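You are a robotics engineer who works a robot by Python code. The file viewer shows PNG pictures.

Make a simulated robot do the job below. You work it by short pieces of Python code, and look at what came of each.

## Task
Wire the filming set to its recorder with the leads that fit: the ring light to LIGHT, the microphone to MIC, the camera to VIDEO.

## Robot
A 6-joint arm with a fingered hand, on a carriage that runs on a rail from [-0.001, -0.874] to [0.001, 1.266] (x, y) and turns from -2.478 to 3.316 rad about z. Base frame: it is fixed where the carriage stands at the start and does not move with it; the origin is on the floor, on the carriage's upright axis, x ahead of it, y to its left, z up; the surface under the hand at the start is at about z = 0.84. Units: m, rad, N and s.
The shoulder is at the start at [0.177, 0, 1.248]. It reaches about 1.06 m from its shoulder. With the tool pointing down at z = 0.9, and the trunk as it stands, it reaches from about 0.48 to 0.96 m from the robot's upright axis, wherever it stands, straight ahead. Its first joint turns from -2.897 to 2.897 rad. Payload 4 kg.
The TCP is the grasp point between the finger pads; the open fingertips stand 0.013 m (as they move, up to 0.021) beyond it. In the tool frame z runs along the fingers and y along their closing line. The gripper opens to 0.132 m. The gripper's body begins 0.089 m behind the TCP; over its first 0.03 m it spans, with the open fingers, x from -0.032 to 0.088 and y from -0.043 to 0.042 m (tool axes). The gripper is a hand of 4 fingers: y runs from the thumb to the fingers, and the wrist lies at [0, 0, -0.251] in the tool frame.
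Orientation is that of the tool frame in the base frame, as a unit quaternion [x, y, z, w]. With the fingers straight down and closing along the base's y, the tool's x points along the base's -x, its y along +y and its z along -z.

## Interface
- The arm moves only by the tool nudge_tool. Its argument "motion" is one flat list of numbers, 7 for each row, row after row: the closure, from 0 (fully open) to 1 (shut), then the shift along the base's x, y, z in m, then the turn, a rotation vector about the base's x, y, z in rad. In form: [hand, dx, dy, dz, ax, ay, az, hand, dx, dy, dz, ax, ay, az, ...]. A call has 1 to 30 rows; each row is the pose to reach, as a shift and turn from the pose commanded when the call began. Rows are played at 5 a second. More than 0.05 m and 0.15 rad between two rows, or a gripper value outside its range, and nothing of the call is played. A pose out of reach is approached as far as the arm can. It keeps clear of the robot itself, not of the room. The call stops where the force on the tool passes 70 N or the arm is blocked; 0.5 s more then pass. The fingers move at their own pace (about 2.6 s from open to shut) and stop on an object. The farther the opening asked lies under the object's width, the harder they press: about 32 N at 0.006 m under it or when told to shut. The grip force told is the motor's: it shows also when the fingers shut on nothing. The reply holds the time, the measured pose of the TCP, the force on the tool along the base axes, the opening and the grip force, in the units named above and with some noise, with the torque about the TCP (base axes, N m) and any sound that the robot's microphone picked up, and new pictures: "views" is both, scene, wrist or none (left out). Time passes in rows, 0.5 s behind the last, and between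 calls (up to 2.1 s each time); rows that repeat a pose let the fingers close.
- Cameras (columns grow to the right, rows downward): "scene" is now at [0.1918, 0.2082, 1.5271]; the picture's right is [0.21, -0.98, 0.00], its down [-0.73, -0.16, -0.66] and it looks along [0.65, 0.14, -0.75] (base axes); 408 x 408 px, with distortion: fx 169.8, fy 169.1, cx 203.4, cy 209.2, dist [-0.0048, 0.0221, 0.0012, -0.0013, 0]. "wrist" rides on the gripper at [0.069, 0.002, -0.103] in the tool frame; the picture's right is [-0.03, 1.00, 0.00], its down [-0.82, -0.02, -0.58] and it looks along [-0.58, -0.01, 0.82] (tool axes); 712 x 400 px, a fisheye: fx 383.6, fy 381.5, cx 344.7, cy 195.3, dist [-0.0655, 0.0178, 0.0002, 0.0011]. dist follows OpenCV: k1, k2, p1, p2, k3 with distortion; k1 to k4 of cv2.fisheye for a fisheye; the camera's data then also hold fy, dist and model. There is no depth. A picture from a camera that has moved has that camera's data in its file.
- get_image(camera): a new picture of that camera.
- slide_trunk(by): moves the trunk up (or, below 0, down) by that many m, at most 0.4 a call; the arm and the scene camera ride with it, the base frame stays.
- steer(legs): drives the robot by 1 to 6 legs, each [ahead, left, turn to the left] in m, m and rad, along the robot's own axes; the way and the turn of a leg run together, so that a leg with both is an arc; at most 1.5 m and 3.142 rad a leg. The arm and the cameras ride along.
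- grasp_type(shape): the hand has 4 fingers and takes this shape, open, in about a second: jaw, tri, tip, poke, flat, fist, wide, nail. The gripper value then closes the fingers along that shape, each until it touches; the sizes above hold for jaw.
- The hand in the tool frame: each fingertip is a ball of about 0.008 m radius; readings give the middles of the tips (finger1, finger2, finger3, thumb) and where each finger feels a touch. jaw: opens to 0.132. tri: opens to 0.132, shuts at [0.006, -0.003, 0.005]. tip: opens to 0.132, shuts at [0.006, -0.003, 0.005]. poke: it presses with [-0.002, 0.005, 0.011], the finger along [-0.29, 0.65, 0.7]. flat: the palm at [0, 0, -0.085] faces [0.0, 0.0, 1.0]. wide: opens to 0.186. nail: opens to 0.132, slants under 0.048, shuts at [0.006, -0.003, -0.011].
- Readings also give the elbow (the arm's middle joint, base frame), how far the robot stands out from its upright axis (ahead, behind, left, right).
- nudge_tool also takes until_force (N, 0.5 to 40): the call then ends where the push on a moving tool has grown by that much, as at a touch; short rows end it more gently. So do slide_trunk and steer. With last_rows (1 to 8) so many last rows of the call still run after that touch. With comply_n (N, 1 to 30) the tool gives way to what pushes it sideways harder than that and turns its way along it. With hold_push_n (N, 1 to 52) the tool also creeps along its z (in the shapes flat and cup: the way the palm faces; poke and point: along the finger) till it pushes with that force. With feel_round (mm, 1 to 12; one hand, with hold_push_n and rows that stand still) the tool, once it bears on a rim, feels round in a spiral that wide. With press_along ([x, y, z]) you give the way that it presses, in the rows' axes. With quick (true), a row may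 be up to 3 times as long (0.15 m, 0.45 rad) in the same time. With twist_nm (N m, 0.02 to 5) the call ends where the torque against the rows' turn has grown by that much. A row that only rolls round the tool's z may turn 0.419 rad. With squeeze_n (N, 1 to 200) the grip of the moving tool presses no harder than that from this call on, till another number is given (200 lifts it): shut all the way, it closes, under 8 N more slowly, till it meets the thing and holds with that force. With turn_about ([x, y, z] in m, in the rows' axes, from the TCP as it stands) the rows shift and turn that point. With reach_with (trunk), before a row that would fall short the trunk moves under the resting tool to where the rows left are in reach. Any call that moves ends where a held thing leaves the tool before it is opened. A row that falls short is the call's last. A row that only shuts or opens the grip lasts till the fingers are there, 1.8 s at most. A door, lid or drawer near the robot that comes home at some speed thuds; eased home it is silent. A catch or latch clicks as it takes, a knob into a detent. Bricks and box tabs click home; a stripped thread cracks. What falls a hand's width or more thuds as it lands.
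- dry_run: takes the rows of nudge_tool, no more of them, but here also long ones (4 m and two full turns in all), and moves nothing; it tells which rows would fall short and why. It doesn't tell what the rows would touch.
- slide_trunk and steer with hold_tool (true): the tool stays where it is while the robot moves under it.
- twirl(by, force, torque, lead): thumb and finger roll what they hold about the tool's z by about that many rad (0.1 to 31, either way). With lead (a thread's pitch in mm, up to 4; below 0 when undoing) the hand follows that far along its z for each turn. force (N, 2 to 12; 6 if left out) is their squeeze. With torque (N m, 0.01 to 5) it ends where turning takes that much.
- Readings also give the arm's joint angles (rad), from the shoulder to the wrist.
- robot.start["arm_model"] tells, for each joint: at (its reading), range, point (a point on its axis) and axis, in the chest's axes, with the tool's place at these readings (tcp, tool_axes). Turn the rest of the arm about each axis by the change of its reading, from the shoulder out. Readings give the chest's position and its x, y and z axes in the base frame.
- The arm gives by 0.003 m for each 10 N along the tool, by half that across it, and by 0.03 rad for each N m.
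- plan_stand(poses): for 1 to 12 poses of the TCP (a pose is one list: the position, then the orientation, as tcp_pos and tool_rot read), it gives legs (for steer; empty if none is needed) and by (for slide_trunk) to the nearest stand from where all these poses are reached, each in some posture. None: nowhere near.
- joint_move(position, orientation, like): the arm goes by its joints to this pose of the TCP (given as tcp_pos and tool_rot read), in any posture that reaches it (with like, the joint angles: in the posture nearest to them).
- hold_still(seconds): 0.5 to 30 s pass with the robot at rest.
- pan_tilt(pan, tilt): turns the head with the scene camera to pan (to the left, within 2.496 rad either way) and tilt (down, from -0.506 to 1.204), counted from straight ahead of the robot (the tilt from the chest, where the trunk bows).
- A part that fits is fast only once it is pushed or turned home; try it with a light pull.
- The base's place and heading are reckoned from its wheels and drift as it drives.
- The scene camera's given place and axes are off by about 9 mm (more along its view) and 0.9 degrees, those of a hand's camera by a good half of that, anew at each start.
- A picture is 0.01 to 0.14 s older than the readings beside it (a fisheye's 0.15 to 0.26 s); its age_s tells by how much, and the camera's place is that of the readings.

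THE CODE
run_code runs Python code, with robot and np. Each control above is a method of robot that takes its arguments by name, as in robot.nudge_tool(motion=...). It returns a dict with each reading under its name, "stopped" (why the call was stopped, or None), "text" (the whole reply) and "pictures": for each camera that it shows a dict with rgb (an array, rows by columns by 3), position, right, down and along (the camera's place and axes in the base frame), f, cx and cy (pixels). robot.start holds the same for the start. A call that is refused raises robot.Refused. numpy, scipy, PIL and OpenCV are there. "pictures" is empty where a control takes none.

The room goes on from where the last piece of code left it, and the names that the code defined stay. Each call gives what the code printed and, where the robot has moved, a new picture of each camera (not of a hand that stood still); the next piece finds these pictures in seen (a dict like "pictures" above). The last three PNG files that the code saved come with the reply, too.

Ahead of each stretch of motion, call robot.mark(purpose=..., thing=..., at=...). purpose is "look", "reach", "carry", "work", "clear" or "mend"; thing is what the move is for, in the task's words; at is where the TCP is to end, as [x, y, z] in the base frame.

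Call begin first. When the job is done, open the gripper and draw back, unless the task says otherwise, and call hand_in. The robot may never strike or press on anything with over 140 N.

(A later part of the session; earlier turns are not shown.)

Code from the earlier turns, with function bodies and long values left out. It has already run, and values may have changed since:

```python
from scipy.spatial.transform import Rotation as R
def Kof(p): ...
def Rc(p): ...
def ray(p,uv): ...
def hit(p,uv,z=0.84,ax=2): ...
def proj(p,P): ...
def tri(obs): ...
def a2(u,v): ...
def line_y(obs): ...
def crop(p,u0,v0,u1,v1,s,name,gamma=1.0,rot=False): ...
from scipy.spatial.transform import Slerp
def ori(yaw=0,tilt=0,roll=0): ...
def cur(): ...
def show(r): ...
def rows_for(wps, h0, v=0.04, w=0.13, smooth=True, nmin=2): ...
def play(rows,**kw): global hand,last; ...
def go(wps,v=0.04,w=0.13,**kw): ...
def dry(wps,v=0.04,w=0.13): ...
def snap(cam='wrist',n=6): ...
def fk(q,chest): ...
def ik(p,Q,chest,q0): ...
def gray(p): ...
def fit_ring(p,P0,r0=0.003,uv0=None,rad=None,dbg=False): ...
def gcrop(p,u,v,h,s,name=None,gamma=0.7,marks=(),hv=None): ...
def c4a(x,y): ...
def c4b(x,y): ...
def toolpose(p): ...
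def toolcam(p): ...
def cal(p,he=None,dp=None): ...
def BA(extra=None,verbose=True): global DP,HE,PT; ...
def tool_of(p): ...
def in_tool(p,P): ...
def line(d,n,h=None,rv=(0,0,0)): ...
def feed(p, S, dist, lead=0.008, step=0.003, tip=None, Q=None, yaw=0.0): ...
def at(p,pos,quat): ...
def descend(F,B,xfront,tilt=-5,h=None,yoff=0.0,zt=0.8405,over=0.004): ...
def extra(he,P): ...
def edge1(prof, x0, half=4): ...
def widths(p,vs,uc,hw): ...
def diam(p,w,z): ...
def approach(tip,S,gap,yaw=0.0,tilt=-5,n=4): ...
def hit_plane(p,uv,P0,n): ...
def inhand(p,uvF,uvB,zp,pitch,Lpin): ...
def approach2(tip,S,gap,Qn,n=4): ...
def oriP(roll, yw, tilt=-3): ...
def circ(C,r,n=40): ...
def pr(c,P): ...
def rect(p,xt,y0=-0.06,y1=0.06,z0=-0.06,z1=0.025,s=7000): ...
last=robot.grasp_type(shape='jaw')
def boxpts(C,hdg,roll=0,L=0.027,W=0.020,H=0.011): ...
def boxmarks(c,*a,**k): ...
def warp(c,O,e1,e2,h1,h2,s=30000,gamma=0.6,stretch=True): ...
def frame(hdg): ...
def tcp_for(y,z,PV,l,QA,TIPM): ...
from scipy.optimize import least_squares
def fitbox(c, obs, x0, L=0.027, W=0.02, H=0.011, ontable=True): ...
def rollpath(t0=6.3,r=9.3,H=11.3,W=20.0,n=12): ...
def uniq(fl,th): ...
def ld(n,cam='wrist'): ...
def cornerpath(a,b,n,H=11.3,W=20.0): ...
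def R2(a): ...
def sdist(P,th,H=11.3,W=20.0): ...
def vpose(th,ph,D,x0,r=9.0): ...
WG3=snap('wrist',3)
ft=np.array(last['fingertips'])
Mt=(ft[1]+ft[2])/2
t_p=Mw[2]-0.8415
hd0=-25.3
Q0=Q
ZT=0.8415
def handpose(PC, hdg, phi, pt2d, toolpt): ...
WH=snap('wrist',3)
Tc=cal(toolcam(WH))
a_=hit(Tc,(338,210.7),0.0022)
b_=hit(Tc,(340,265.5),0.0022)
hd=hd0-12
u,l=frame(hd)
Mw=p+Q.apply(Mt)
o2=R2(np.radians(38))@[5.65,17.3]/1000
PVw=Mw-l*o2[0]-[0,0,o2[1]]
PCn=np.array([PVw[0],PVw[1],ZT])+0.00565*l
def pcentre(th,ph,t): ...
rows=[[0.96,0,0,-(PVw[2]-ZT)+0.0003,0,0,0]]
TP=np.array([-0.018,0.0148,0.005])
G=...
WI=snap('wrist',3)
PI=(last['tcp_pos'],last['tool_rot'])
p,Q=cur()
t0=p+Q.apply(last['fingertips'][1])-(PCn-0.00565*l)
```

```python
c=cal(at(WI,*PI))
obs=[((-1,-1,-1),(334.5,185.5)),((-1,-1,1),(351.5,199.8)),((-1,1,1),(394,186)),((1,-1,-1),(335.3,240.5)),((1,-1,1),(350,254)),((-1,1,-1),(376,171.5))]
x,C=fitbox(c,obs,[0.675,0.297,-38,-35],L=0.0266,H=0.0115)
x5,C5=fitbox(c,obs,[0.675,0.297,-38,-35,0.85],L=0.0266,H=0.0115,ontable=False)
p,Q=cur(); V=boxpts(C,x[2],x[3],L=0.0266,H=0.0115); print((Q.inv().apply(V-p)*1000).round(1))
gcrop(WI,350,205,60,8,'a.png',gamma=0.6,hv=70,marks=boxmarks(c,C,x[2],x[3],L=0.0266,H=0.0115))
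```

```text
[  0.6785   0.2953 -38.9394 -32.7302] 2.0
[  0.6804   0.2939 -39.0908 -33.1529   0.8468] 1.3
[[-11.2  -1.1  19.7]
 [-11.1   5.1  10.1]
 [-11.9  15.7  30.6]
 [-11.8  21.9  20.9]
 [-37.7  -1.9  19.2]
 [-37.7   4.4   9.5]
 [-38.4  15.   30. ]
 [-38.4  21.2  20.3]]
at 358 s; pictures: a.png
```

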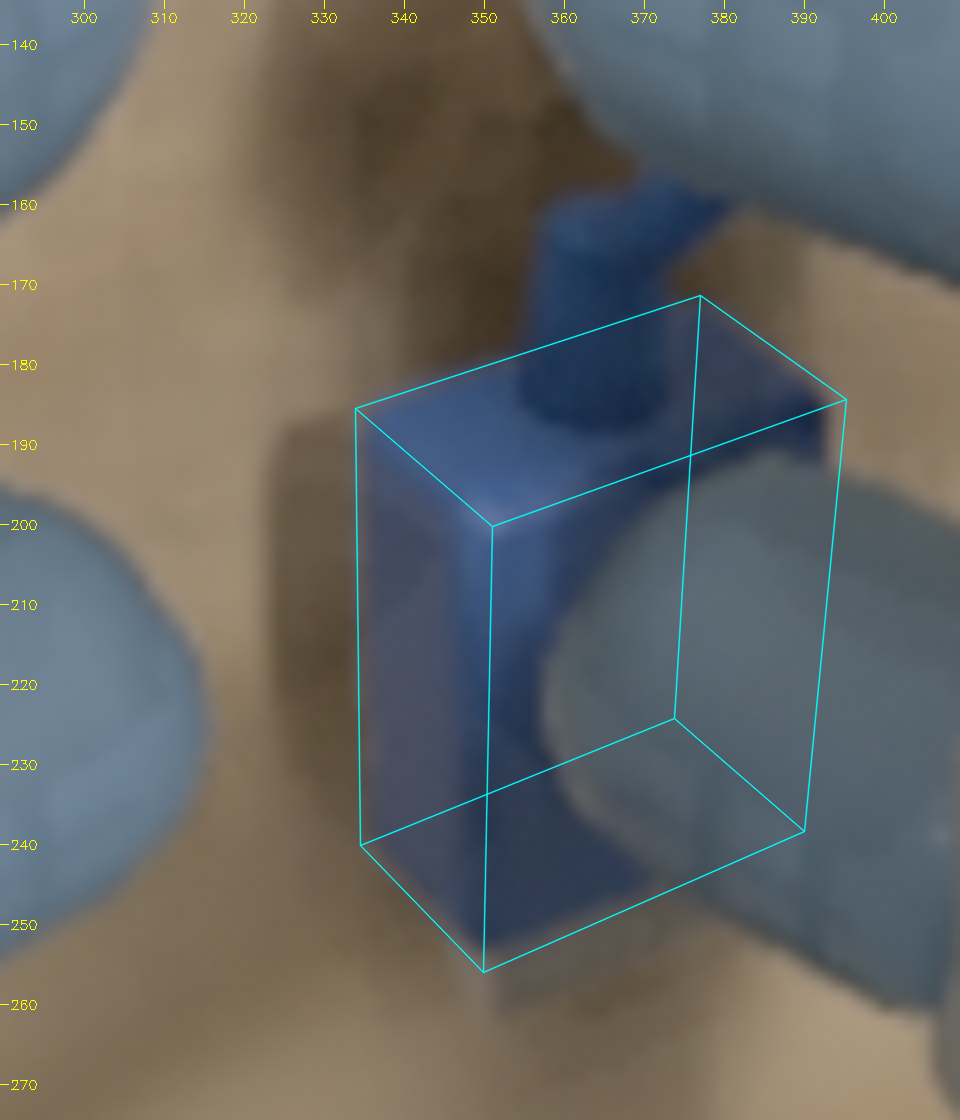

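```python
hd=-38.5; u,l=frame(hd)
rows=[[0.945,*(l*a+[0,0,b]),0,0,0] for a,b in [(0.0017,0),(0.0032,-0.0004),(0.0032,-0.0013),(0.003,-0.0022),(0.0028,-0.003),(0.0026,-0.004),(0.0026,-0.005),(0.0026,-0.006),(0.0026,-0.007)]]
play(rows,until_force=4)
WJ=snap('wrist',3); PJ=(last['tcp_pos'],last['tool_rot'])
gcrop(WJ,340,205,70,7,'a.png',gamma=0.6,hv=85)
```

```text
{'time_s': 360.9, 'stopped': "stopped in row 9: the force on the tool changed by as much as was asked; the commanded pose now lies on the row's line, as far along as the tool got", 'tcp_pos': [0.6548, 0.3053, 0.8667], 'tool_rot': [0.32, 0.947, 0.005, -0.009], 'force': [0.2, -0.8, 3.4], 'ft_torque': [-0.02, -0.06, -0.02], 'opening': 0.0072, 'grasp_force': 0.1, 'joint angles': [0.567, 0.901, 0.0, 1.848, 0.012, 0.414, -1.492]}
   fingertips: [[0.0179, 0.0116, 0.0048], [-0.0184, 0.012, 0.0052], [-0.019, -0.0127, 0.0053], [0.0185, -0.0121, 0.0049]]
   touch: [-, [-0.0132, 0.0102, 0.0144], -, -]
   joints allow a turn about the tool's z of: [4.363, -1.396]
   stopped in row 9: the force on the tool changed by as much as was asked; the commanded pose now lies on the row's line, as far along as the tool got
at 361 s; pictures: scene, wrist, a.png
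```

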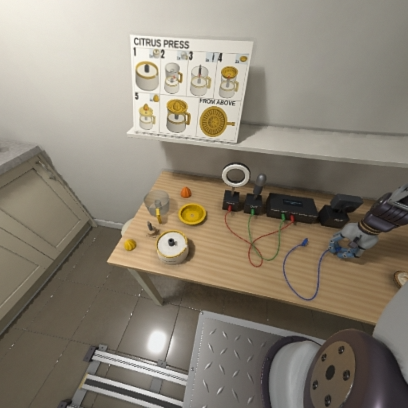

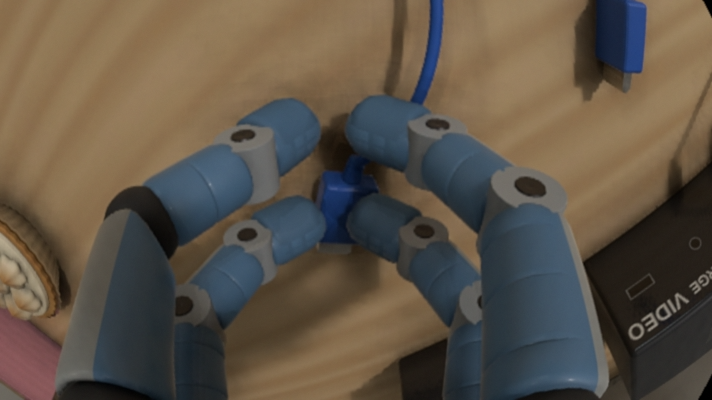

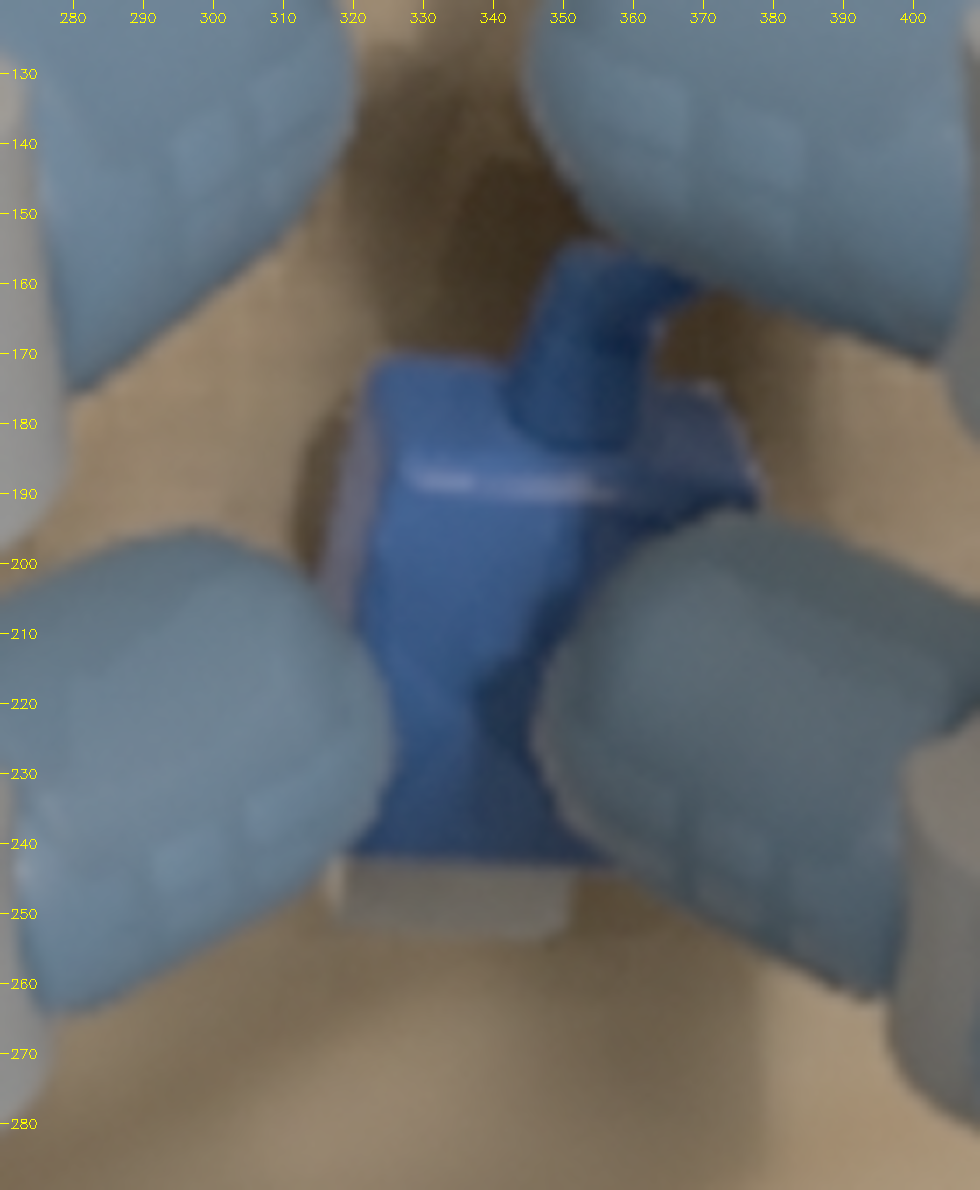

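```python
c=cal(at(WJ,*PJ))
obs=[((-1,-1,-1),(322.3,169.5)),((-1,-1,1),(324.5,187.5)),((-1,1,1),(379,191.5)),((-1,1,-1),(373,174))]
def fit2(c,obs,lines,x0,ontable=True,L=0.0266,W=0.020,H=0.0115):
    def V(x,s):
        Rr=R.from_euler('z',x[2],degrees=True)*R.from_euler('x',x[3],degrees=True); a=np.radians(x[3])
        cz=0.84+abs(np.sin(a))*W/2+abs(np.cos(a))*H/2 if ontable else x[4]
        return np.array([x[0],x[1],cz])+Rr.apply(np.array(s)*[L/2,W/2,H/2])
    def f(x):
        r=[proj(c,V(x,s))-uv for s,uv in obs]
        for s1,s2,uv in lines:
            a,b=proj(c,V(x,s1)),proj(c,V(x,s2)); d=(b-a)/np.linalg.norm(b-a); r.append([np.cross(d,np.array(uv)-a)])
        return np.concatenate(r)
    r=least_squares(f,x0,x_scale=[.001,.001,1,1,.001][:len(x0)]); print(r.x.round(4),np.abs(r.fun).max().round(1)); return r.x,V(r.x,(0,0,0))
lines=[((1,-1,1),(1,1,1),(322,241.7)),((1,-1,1),(1,1,1),(356,243.8)),((-1,-1,1),(1,-1,1),(320.5,208)),((-1,-1,-1),(1,-1,-1),(315,202))]
x,C=fit2(c,obs,lines,[0.675,0.29,-45,-5])
p,Q=cur(); V=boxpts(C,x[2],x[3],L=0.0266,H=0.0115); print((Q.inv().apply(V-p)*1000).round(1))
gcrop(WJ,345,205,60,8,'a.png',gamma=0.6,hv=70,marks=boxmarks(c,C,x[2],x[3],L=0.0266,H=0.0115))
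```

```text
[  0.6729   0.2942 -49.8984  -8.1456] 1.4
[[ -6.3  -5.5  23.7]
 [ -6.4  -3.9  12.3]
 [-10.7  13.8  26.5]
 [-10.8  15.4  15.2]
 [-32.3 -11.3  23.2]
 [-32.4  -9.7  11.8]
 [-36.6   8.   26. ]
 [-36.8   9.6  14.6]]
at 361 s; pictures: a.png
```

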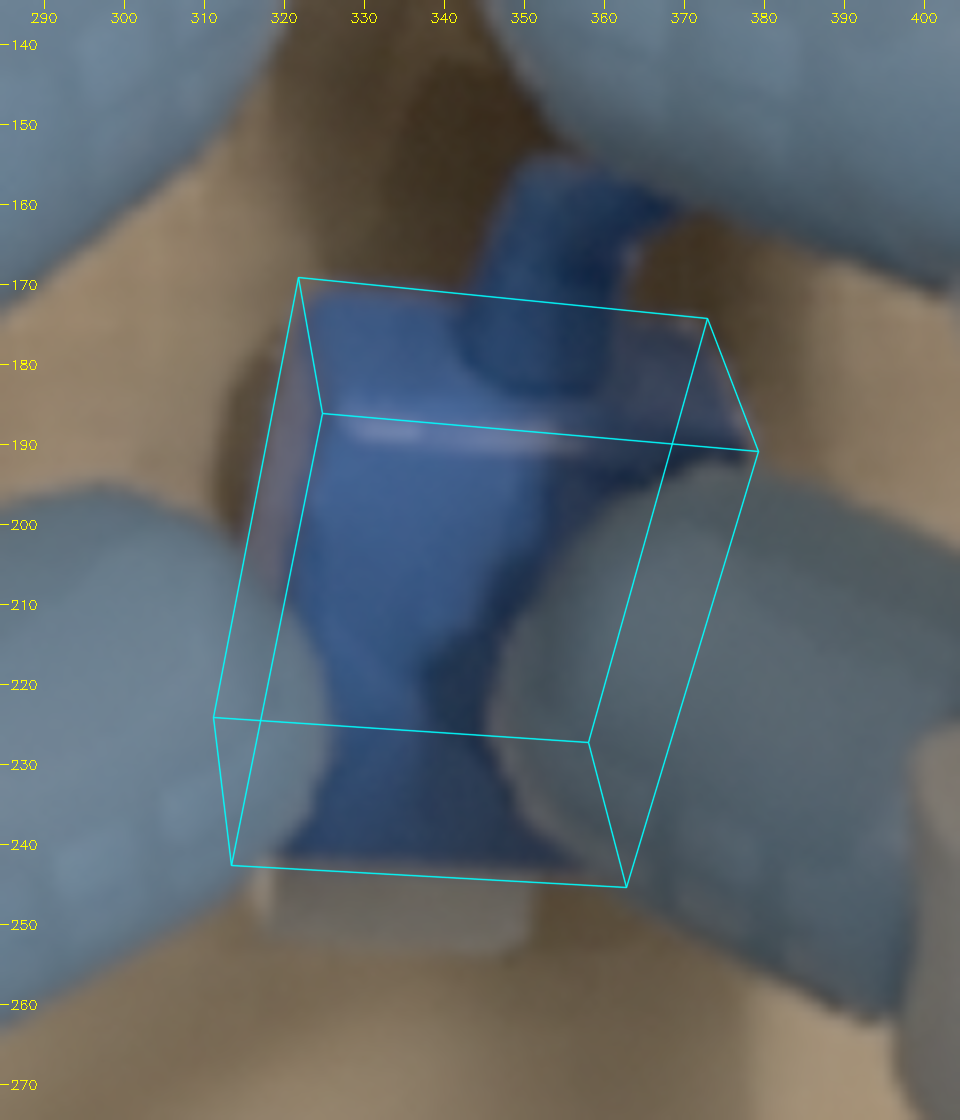

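```python
p,Q=cur(); Mt=np.array([-0.018,0,0.005]); Mw=p+Q.apply(Mt); u,l=frame(-45)
rows=[]
for f,z in [(0.4,-0.0008),(0.8,-0.002),(1,-0.0028),(1,-0.003),(1,-0.003)]:
    Qn=R.from_euler('z',-9*f,degrees=True)*Q; G=Mw+0.0022*f*l+[0,0,z]-Qn.apply(Mt); rows.append([0.886,*(G-p),*(Qn*Q.inv()).as_rotvec()])
play(rows,hold_push_n=4,press_along=[0,0,-1])
WK=snap('wrist',3); PK=(last['tcp_pos'],last['tool_rot'])
gcrop(WK,340,205,70,7,'a.png',gamma=0.6,hv=85)
```

```text
{'time_s': 362.4, 'stopped': None, 'tcp_pos': [0.6584, 0.3078, 0.8634], 'tool_rot': [0.393, 0.919, 0.004, -0.011], 'force': [-0.7, 0.9, 0.9], 'ft_torque': [0.0, -0.01, 0.02], 'opening': 0.0149, 'grasp_force': 0.2, 'joint angles': [0.559, 0.909, 0.0, 1.843, 0.01, 0.41, -1.323]}
   fingertips: [[0.0186, 0.0151, 0.0045], [-0.0185, 0.0163, 0.005], [-0.018, -0.0153, 0.0046], [0.018, -0.015, 0.0043]]
   joints allow a turn about the tool's z of: [4.363, -1.571]
at 362 s; pictures: scene, wrist, a.png
```

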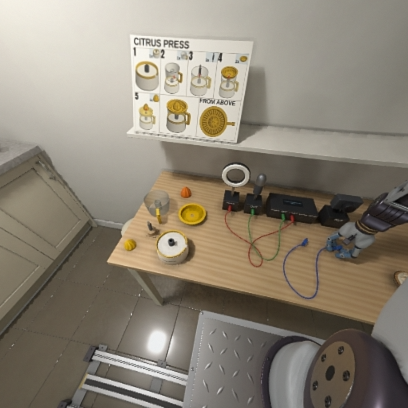

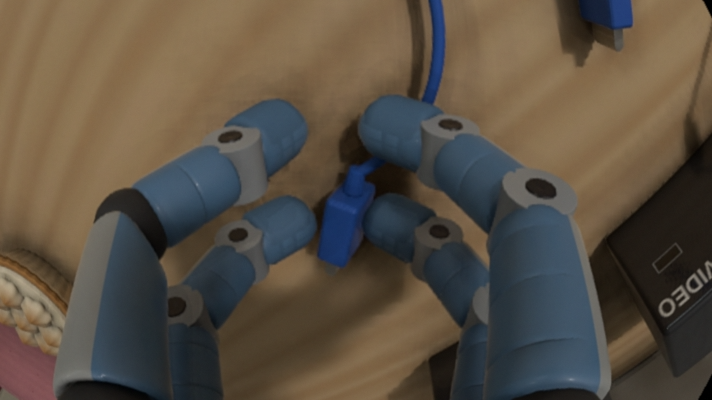

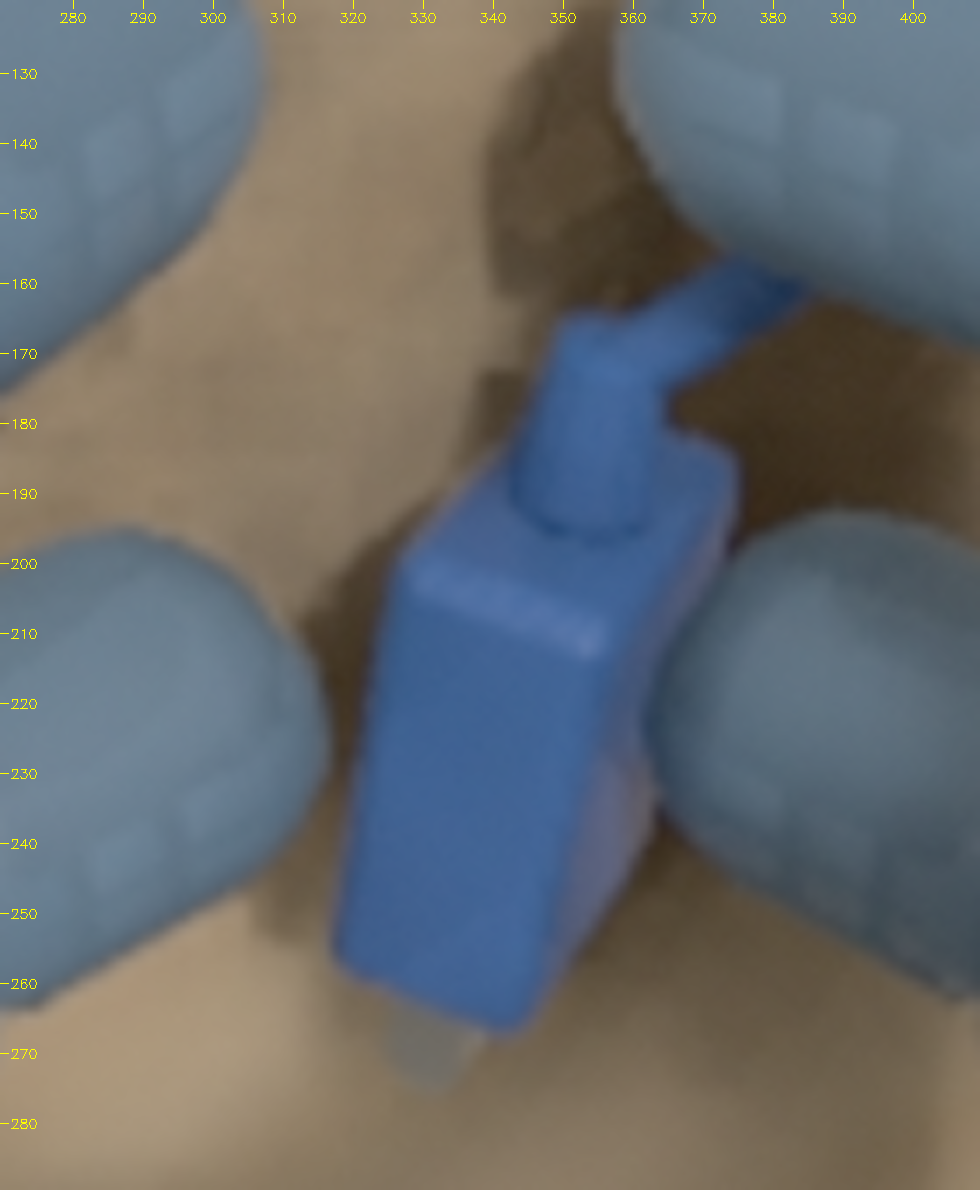

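```python
c=cal(at(WK,*PK))
obs=[((-1,-1,-1),(326,201)),((-1,-1,1),(356,212)),((1,-1,-1),(316.5,257)),((1,-1,1),(344.5,268)),((-1,1,1),(376,185))]
x,C=fitbox(c,obs,[0.675,0.29,-58,-72],L=0.0266,H=0.0115)
p,Q=cur(); Mt=np.array([-0.018,0,0.005]); Mw=p+Q.apply(Mt); uu,ll=frame(x[2]); print('pinch along/lat/z',(Mw-C)@uu,(Mw-C)@ll,Mw[2]-ZT)
```

```text
[  0.6756   0.2944 -56.2803 -67.4715] 1.1
pinch along/lat/z -0.0031297746448106976 -0.0037785248699313406 0.01648049616322711
at 362 s; pictures: none, as the robot has not moved
```

```python
hd1=-52; u,l=frame(hd1); Qt=ori(hd1,-12)
M1=np.array([*(Mw+0.007*l-0.003*u)[:2],ZT+0.0178]); rows=[]
sl=Slerp([0,1],R.concatenate([Q,Qt]))
for f,h in [(0.25,0.886),(0.65,0.886),(0.93,0.886),(1,0.886),(1,0.96),(1,0.96)]:
    Qn=sl(f); G=Mw+(M1-Mw)*f-Qn.apply(Mt); rows.append([h,*(G-p),*(Qn*Q.inv()).as_rotvec()])
robot.mark(purpose='mend',thing='tip the camera lead plug flat',at=[float(v) for v in G])
play(rows,squeeze_n=6)
WL=snap('wrist',3); PL=(last['tcp_pos'],last['tool_rot'])
p,Q=cur(); ft=np.array(last['fingertips']); Mt=(ft[1]+ft[2])/2; Mw=p+Q.apply(Mt); t_p=Mw[2]-ZT; print('Mt',Mt,'t',t_p)
gcrop(WL,340,205,70,7,'a.png',gamma=0.6,hv=85)
```

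```text
{'time_s': 364.5, 'stopped': None, 'tcp_pos': [0.663, 0.3164, 0.8673], 'tool_rot': [0.435, 0.894, 0.046, -0.091], 'force': [0.6, 0.4, 0.2], 'ft_torque': [-0.01, 0.02, 0.02], 'opening': 0.0085, 'grasp_force': 6.2, 'joint angles': [0.572, 0.965, 0.0, 1.691, 0.11, 0.681, -1.326]}
   mean force: [0.07, 0.12, 0.49]
   fingertips: [[0.0184, 0.0057, 0.0033], [-0.0182, 0.0108, 0.0053], [-0.0185, -0.012, 0.0057], [0.0175, -0.0067, 0.0029]]
   touch: [-, [-0.0192, 0.0065, 0.0043], [-0.0183, -0.0071, 0.0051], -]
   joints allow a turn about the tool's z of: [4.189, -1.571]
Mt [-0.0183 -0.0006  0.0055] t 0.01668833688071769
at 365 s; pictures: scene, wrist, a.png
```

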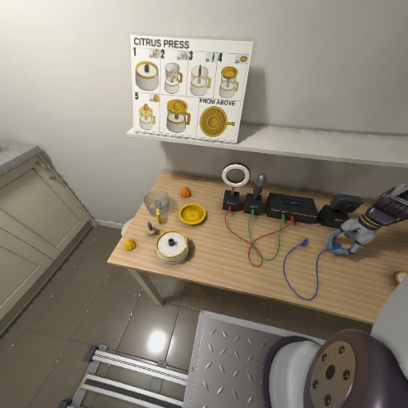

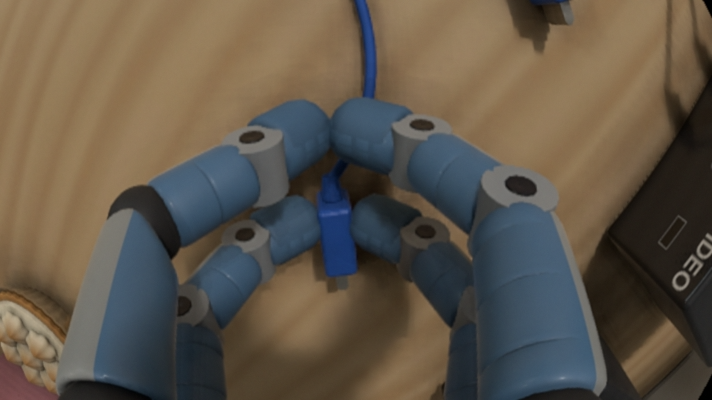

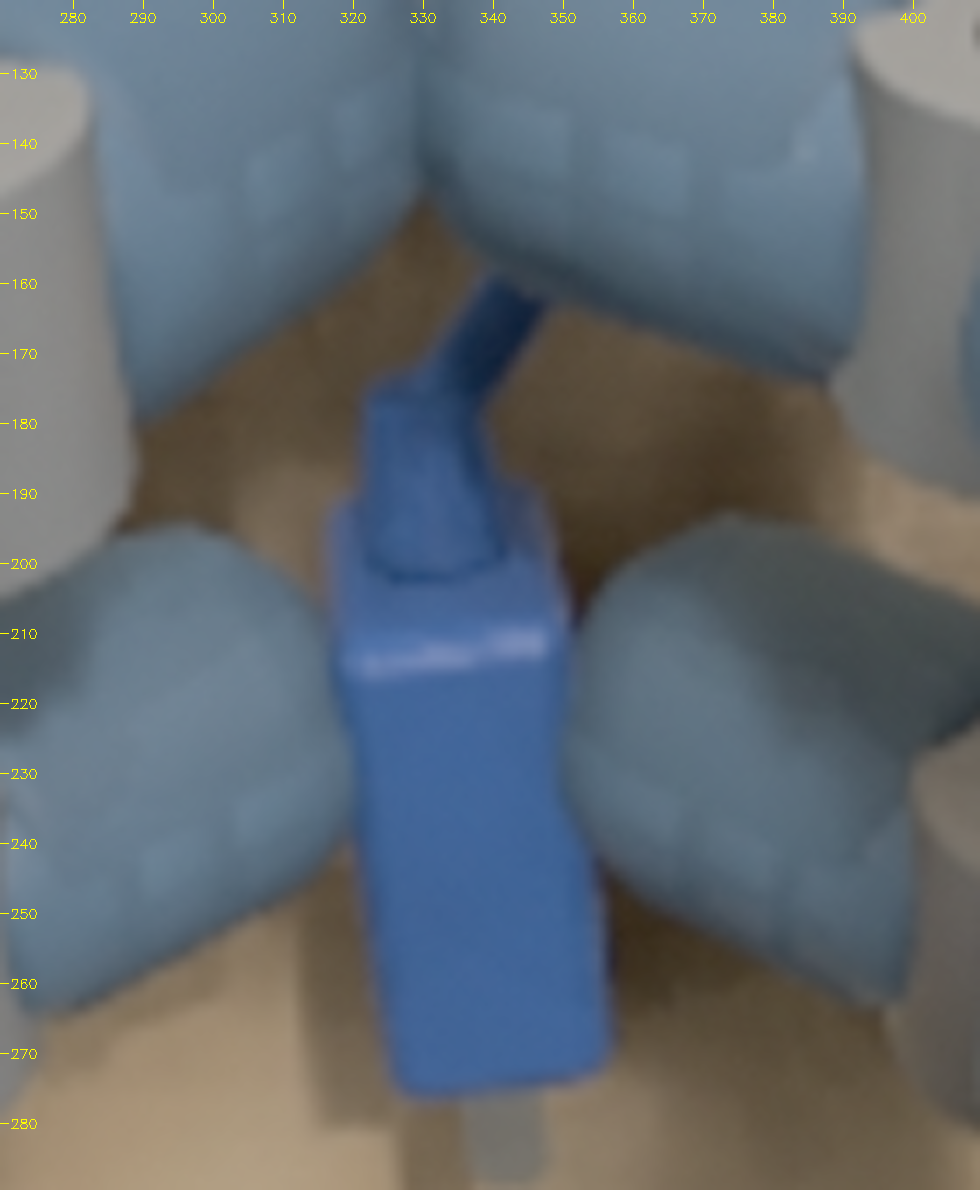

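```python
c=cal(at(WL,*PL))
obs=[((-1,-1,-1),(317,214)),((-1,-1,1),(351,210)),((1,-1,-1),(325.5,277)),((1,-1,1),(358,273.5)),((-1,1,1),(347,188.5)),((-1,1,-1),(316.5,191.5))]
x,C=fitbox(c,obs,[0.675,0.30,-48,-90],L=0.0266,H=0.0115)
uu,ll=frame(x[2]); print('pinch along/lat/z',(Mw-C)@uu,(Mw-C)@ll,Mw[2]-ZT)
hd0=x[2]; Q0=Q; hd=hd0-3; u,l=frame(hd)
PC0=np.array([Mw[0],Mw[1],ZT]); rows=[]; t_p=0.0172
for f in (1-np.cos(np.linspace(0,np.pi,11)[1:]))/2:
    th=37*f; G,Qn=handpose(PC0+0.028*f*l,hd0-3*f,th,R2(np.radians(th))@[5.65,t_p*1000]+[0,0.8*min(1,4*f)+1.5*np.sin(np.pi*f)],Mt)
    rows.append([0.96,*(G-p),*(Qn*Q.inv()).as_rotvec()])
print(robot.dry_run(motion=[float(v) for v in np.ravel(rows)])['text'])
robot.mark(purpose='work',thing='tip the camera lead plug flat',at=[float(v) for v in G])
play(rows)
WH=snap('wrist',3); PH=(last['tcp_pos'],last['tool_rot'])
gcrop(WH,335,200,80,5,'a.png',gamma=0.6,hv=100)
```

```text
[  0.6775   0.2972 -47.6699 -94.0525] 1.0
pinch along/lat/z -0.007222745611936098 0.0003848247113442189 0.01668833688071769
every row is in reach
fingertips at the last pose, as now bent (base frame): [[0.666, 0.34, 0.873], [0.694, 0.318, 0.867], [0.679, 0.307, 0.853], [0.657, 0.334, 0.865]]
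{'time_s': 367.0, 'stopped': None, 'tcp_pos': [0.6722, 0.3239, 0.8684], 'tool_rot': [0.403, 0.851, 0.335, 0.04], 'force': [0.1, -0.2, -0.1], 'ft_torque': [-0.03, 0.0, -0.04], 'opening': 0.0085, 'grasp_force': 6.6, 'joint angles': [0.812, 1.035, 0.0, 1.747, 0.976, 0.84, -2.34]}
   fingertips: [[0.0184, 0.0057, 0.0033], [-0.0182, 0.0108, 0.0053], [-0.0185, -0.012, 0.0057], [0.0175, -0.0067, 0.0029]]
   touch: [-, [-0.0195, 0.0061, 0.0045], [-0.0188, -0.0071, 0.0058], -]
   joints allow a turn about the tool's z of: [5.236, -0.698]
at 367 s; pictures: scene, wrist, a.png
```

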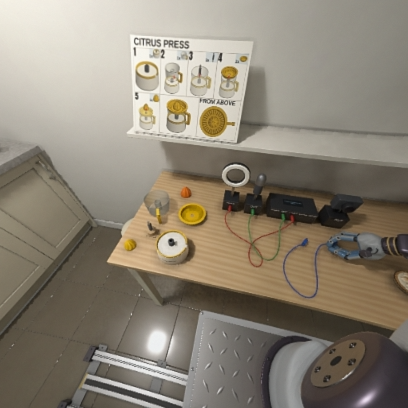

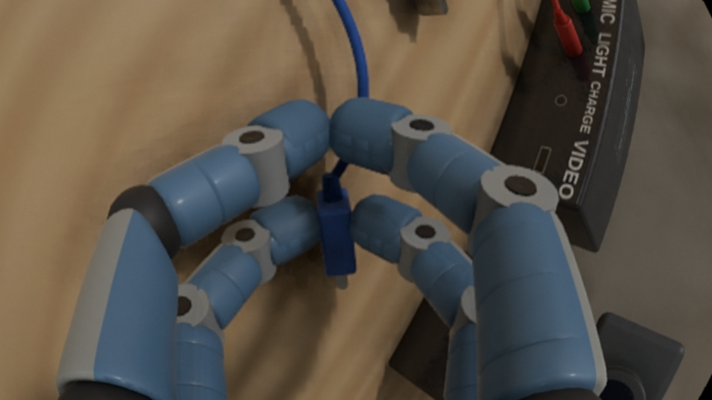

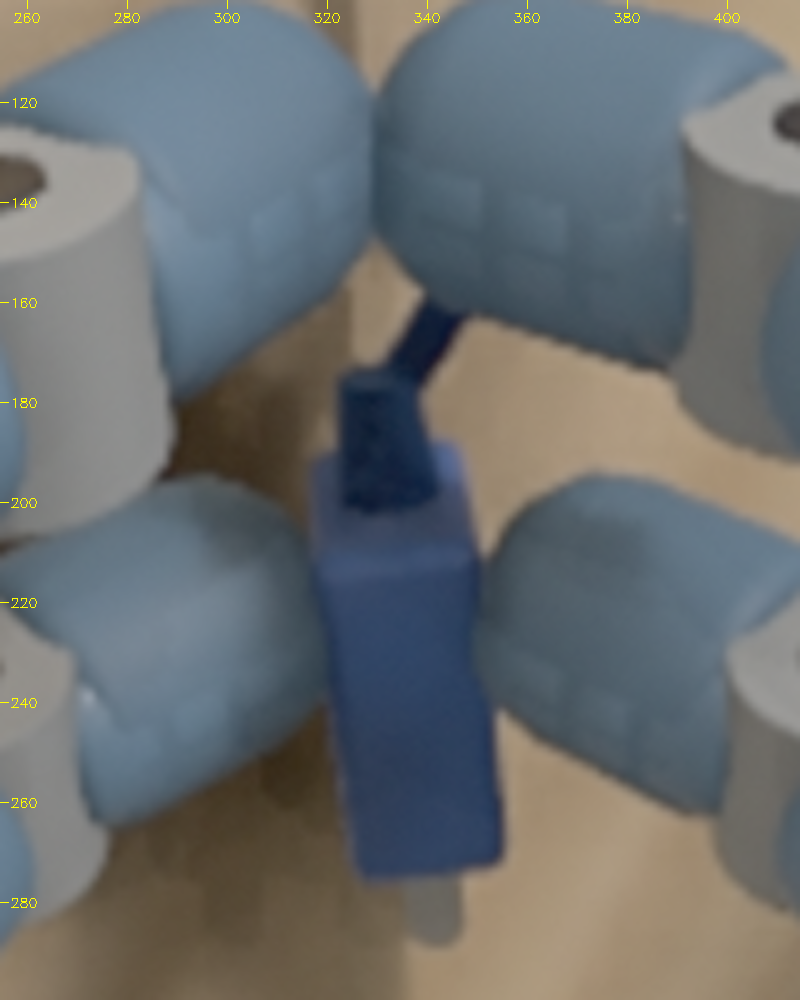

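```python
p,Q=cur(); Mw=p+Q.apply(Mt); o2=R2(np.radians(35))@[5.65,17.2]/1000
PVw=Mw-l*o2[0]-[0,0,o2[1]]; print('pivot',PVw); PCn=np.array([PVw[0],PVw[1],ZT])+0.00565*l
rows=[[0.96,0,0,-(PVw[2]-ZT)+0.0005,0,0,0]]
TP=np.array([-0.018,0.0148,0.005])
for th,ph,t in [(36,34,17.7),(38,30,17.7),(41,25,17.7),(44,19.5,17.5),(47.5,14,17.3),(52,9,17),(57,4.5,16.3),(62,1.5,15.5),(66,0,14.8)]:
    G,Qn=handpose(PCn,hd,ph,pcentre(th,ph,t)+[0,0.5],TP); rows.append([0.895,*(G-p),*(Qn*Q.inv()).as_rotvec()]); print(th,ph,pcentre(th,ph,t).round(1),(G-p).round(4))
play(rows)
WI=snap('wrist',3); PI=(last['tcp_pos'],last['tool_rot']); p,Q=cur(); t0=p+Q.apply(last['fingertips'][1])-(PCn-0.00565*l); print('tip now',t0@u,t0@l,t0[2])
gcrop(WI,345,205,70,7,'a.png',gamma=0.6,hv=85)
```

```text
pivot [0.69   0.3168 0.8428]
36 34 [ 4.6 25.2] [-0.0022 -0.0006 -0.0017]
38 30 [ 3.7 25.4] [-0.0028 -0.0012 -0.0004]
41 25 [ 2.5 25.6] [-0.0037 -0.0019  0.0012]
44 19.5 [ 1.4 25.7] [-0.0043 -0.0024  0.0028]
47.5 14 [ 0.2 25.8] [-0.0049 -0.0029  0.0044]
52 9 [-1.3 25.9] [-0.0058 -0.0036  0.0058]
57 4.5 [-2.8 25.6] [-0.0065 -0.0042  0.0066]
62 1.5 [-4.2 25.1] [-0.0072 -0.0048  0.0069]
66 0 [-5.2 24.7] [-0.0079 -0.0053  0.0068]
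{'time_s': 369.5, 'stopped': None, 'tcp_pos': [0.6662, 0.3173, 0.8752], 'tool_rot': [0.461, 0.881, 0.051, -0.091], 'force': [1.1, 1.2, 1.5], 'ft_torque': [-0.03, -0.07, 0.02], 'opening': 0.0136, 'grasp_force': 0.0, 'joint angles': [0.576, 0.948, 0.0, 1.696, 0.133, 0.689, -1.288]}
   fingertips: [[0.0174, 0.0147, 0.0049], [-0.0178, 0.0146, 0.0055], [-0.0185, -0.0147, 0.0043], [0.019, -0.0151, 0.005]]
   touch: [-, [-0.02, 0.0118, 0.0106], -, -]
   joints allow a turn about the tool's z of: [4.189, -1.745]
tip now 0.001921384330833049 -0.004852145530483655 0.024714118955864728
at 370 s; pictures: scene, wrist, a.png
```

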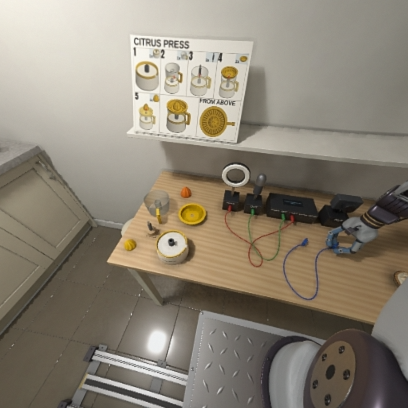

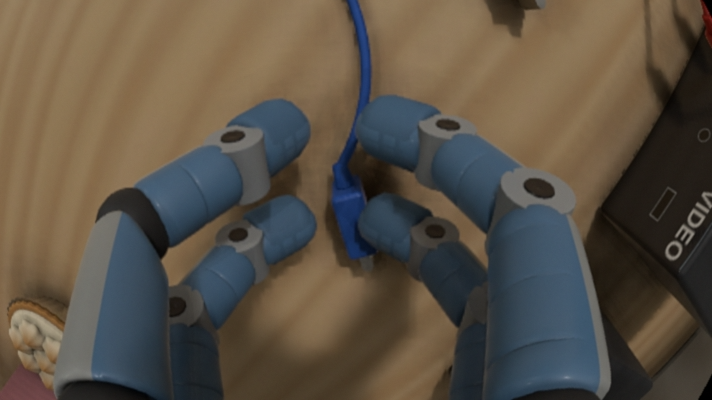

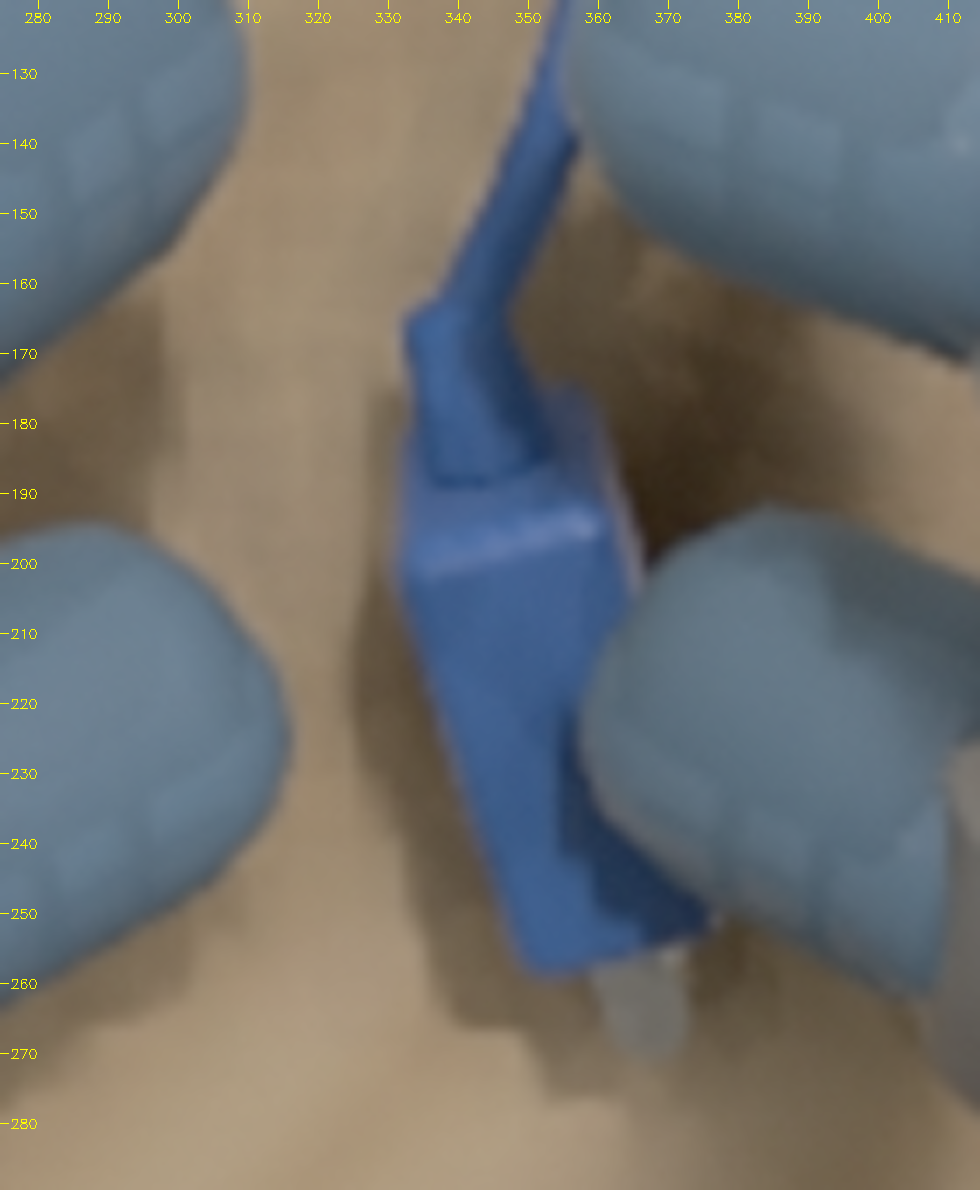

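```python
c=cal(at(WI,*PI))
obs=[((-1,-1,-1),(331,201.5)),((-1,-1,1),(362.5,194)),((1,-1,-1),(350,260)),((1,-1,1),(378,252.5)),((-1,1,1),(358.5,174.5))]
x,C=fitbox(c,obs,[0.685,0.305,-35,-90],L=0.0266,H=0.0115)
p,Q=cur(); Mt=np.array([-0.018,0,0.005]); Mw=p+Q.apply(Mt); uu,ll=frame(x[2]); print('pinch along/lat/z',(Mw-C)@uu,(Mw-C)@ll,Mw[2]-ZT)
gcrop(snap('scene',4),325,255,55,9,'s1.png',gamma=0.8)
```

```text
[  0.6839   0.3033 -41.3292 -91.5428] 1.5
pinch along/lat/z -0.006489548378870526 -0.005097440041824133 0.025074687363690562
at 370 s; pictures: s1.png
```

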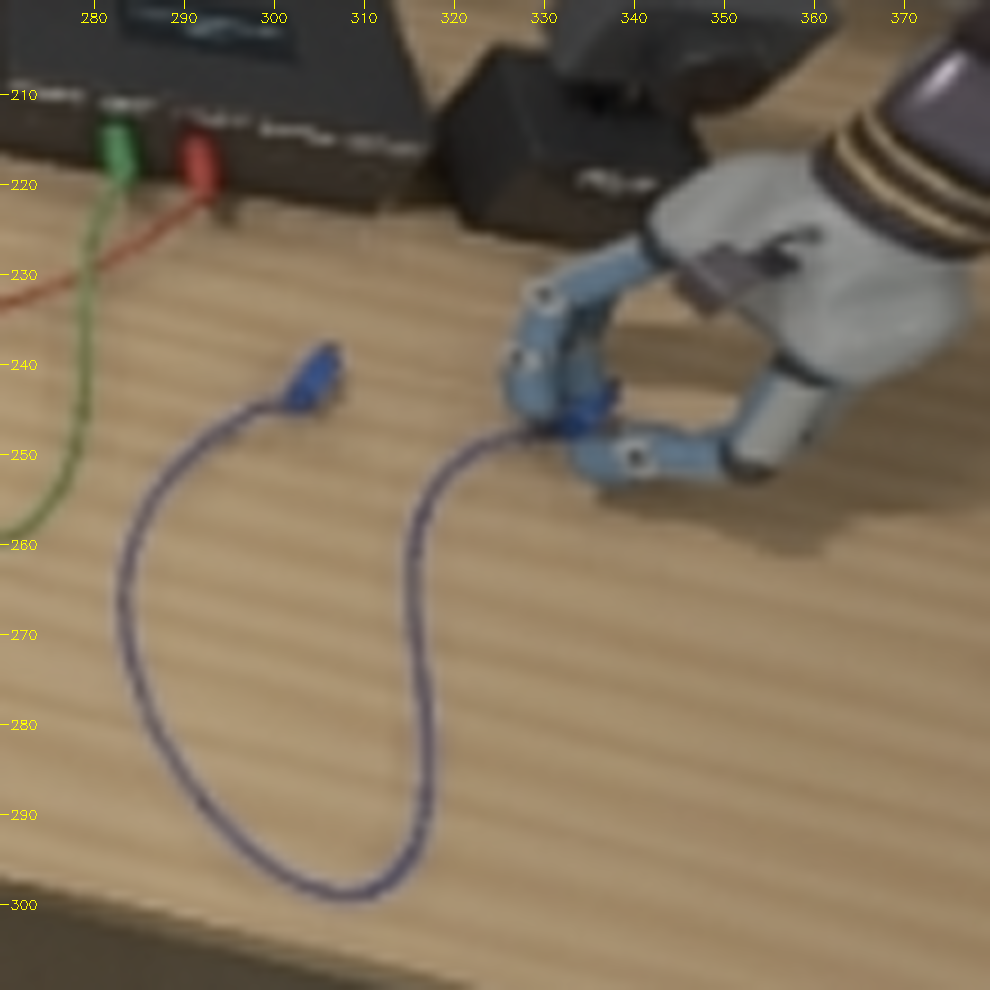

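```python
hd0=-41.5; u,l=frame(hd0); Qt=ori(hd0,-12); M1=np.array([*(C-0.006*u)[:2],ZT]); sl=Slerp([0,1],R.concatenate([Q,Qt])); rows=[]
for f,z,h in [(0.35,0.0275,0.895),(0.8,0.0285,0.955),(1,0.0285,0.955),(1,0.027,0.955),(1,0.0255,0.955),(1,0.024,0.955),(1,0.0228,0.955),(1,0.0216,0.955)]:
    Qn=sl(f); Mn=Mw+(M1-Mw)*f; Mn[2]=ZT+z; G=Mn-Qn.apply(Mt); rows.append([h,*(G-p),*(Qn*Q.inv()).as_rotvec()])
robot.mark(purpose='mend',thing='tip the camera lead plug flat',at=[float(v) for v in G])
play(rows,until_force=3,squeeze_n=30)
WL=snap('wrist',3); PL=(last['tcp_pos'],last['tool_rot'])
p,Q=cur(); ft=np.array(last['fingertips']); Mt=(ft[1]+ft[2])/2; Mw=p+Q.apply(Mt); t_p=Mw[2]-ZT; print('Mt',Mt,'t',t_p)
gcrop(WL,340,205,70,7,'a.png',gamma=0.6,hv=85)
```

```text
{'time_s': 371.0, 'stopped': "stopped in row 5: the force on the tool changed by as much as was asked; the commanded pose now lies on the row's line, as far along as the tool got", 'tcp_pos': [0.667, 0.319, 0.8787], 'tool_rot': [0.353, 0.93, 0.035, -0.097], 'force': [0.0, 0.8, 2.5], 'ft_torque': [-0.05, -0.01, 0.02], 'opening': 0.0051, 'grasp_force': 0.1, 'joint angles': [0.55, 0.948, 0.0, 1.682, 0.056, 0.717, -1.436]}
   fingertips: [[0.0177, 0.0098, 0.0047], [-0.0184, 0.0098, 0.0049], [-0.0175, -0.0086, 0.0048], [0.0184, -0.0113, 0.0044]]
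   touch: [-, -, [-0.0233, -0.0057, 0.0131], -]
   joints allow a turn about the tool's z of: [4.363, -1.571]
   stopped in row 5: the force on the tool changed by as much as was asked; the commanded pose now lies on the row's line, as far along as the tool got
Mt [-0.018   0.0006  0.0049] t 0.028769549104478043
at 371 s; pictures: scene, wrist, a.png
```

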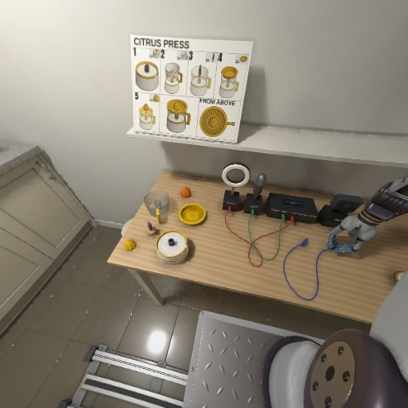

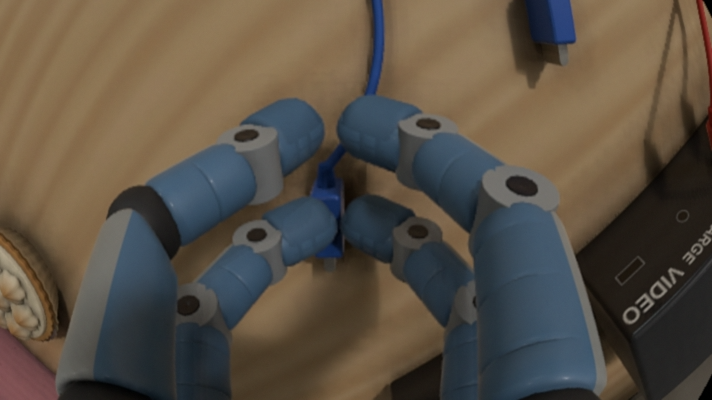

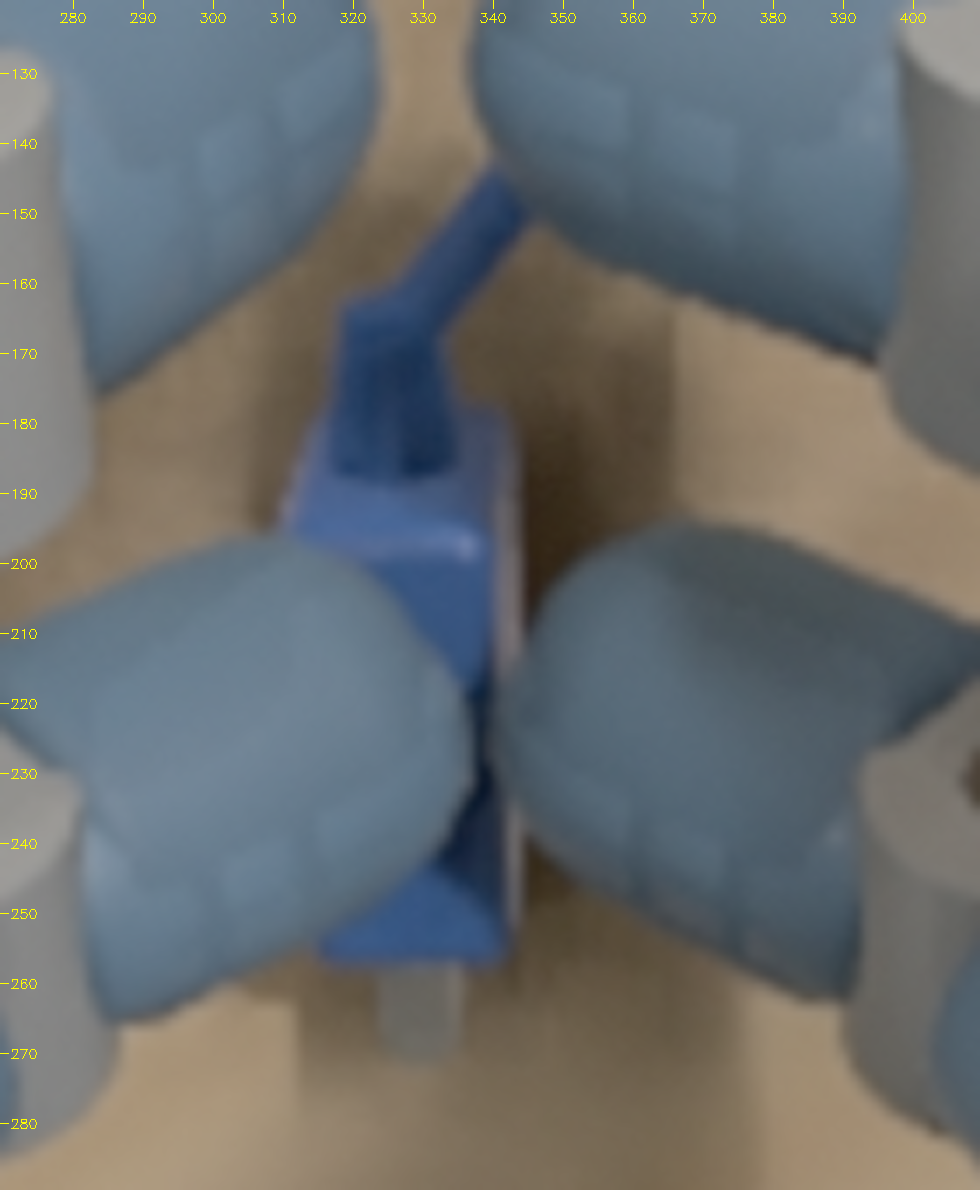

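```python
rows=[[0.938,*(l*a+[0,0,b]),0,0,0] for a,b in [(-0.0005,0.0012),(-0.0022,0.001),(-0.003,0),(-0.003,-0.0015),(-0.003,-0.003),(-0.003,-0.0045),(-0.003,-0.006),(-0.003,-0.0072)]]
play(rows,until_force=4.5)
WL=snap('wrist',3); PL=(last['tcp_pos'],last['tool_rot'])
p,Q=cur(); ft=np.array(last['fingertips']); Mt=(ft[1]+ft[2])/2; Mw=p+Q.apply(Mt); t_p=Mw[2]-ZT; print('Mt',Mt,'t',t_p)
gcrop(WL,340,205,70,7,'a.png',gamma=0.6,hv=85)
```

```text
{'time_s': 372.9, 'stopped': None, 'tcp_pos': [0.6636, 0.3157, 0.8708], 'tool_rot': [0.354, 0.929, 0.037, -0.098], 'force': [-0.8, -1.4, 2.2], 'ft_torque': [-0.02, -0.01, -0.03], 'opening': 0.0077, 'grasp_force': 0.0, 'joint angles': [0.557, 0.963, 0.0, 1.677, 0.054, 0.707, -1.44]}
   fingertips: [[0.0178, 0.0116, 0.0052], [-0.0175, 0.0117, 0.0053], [-0.0179, -0.0108, 0.0057], [0.0181, -0.0126, 0.0048]]
   touch: [-, [-0.0223, 0.0107, 0.0142], [-0.0196, -0.006, 0.0081], -]
   joints allow a turn about the tool's z of: [4.363, -1.571]
Mt [-0.0177  0.0004  0.0055] t 0.02023146898421946
at 373 s; pictures: scene, wrist, a.png
```

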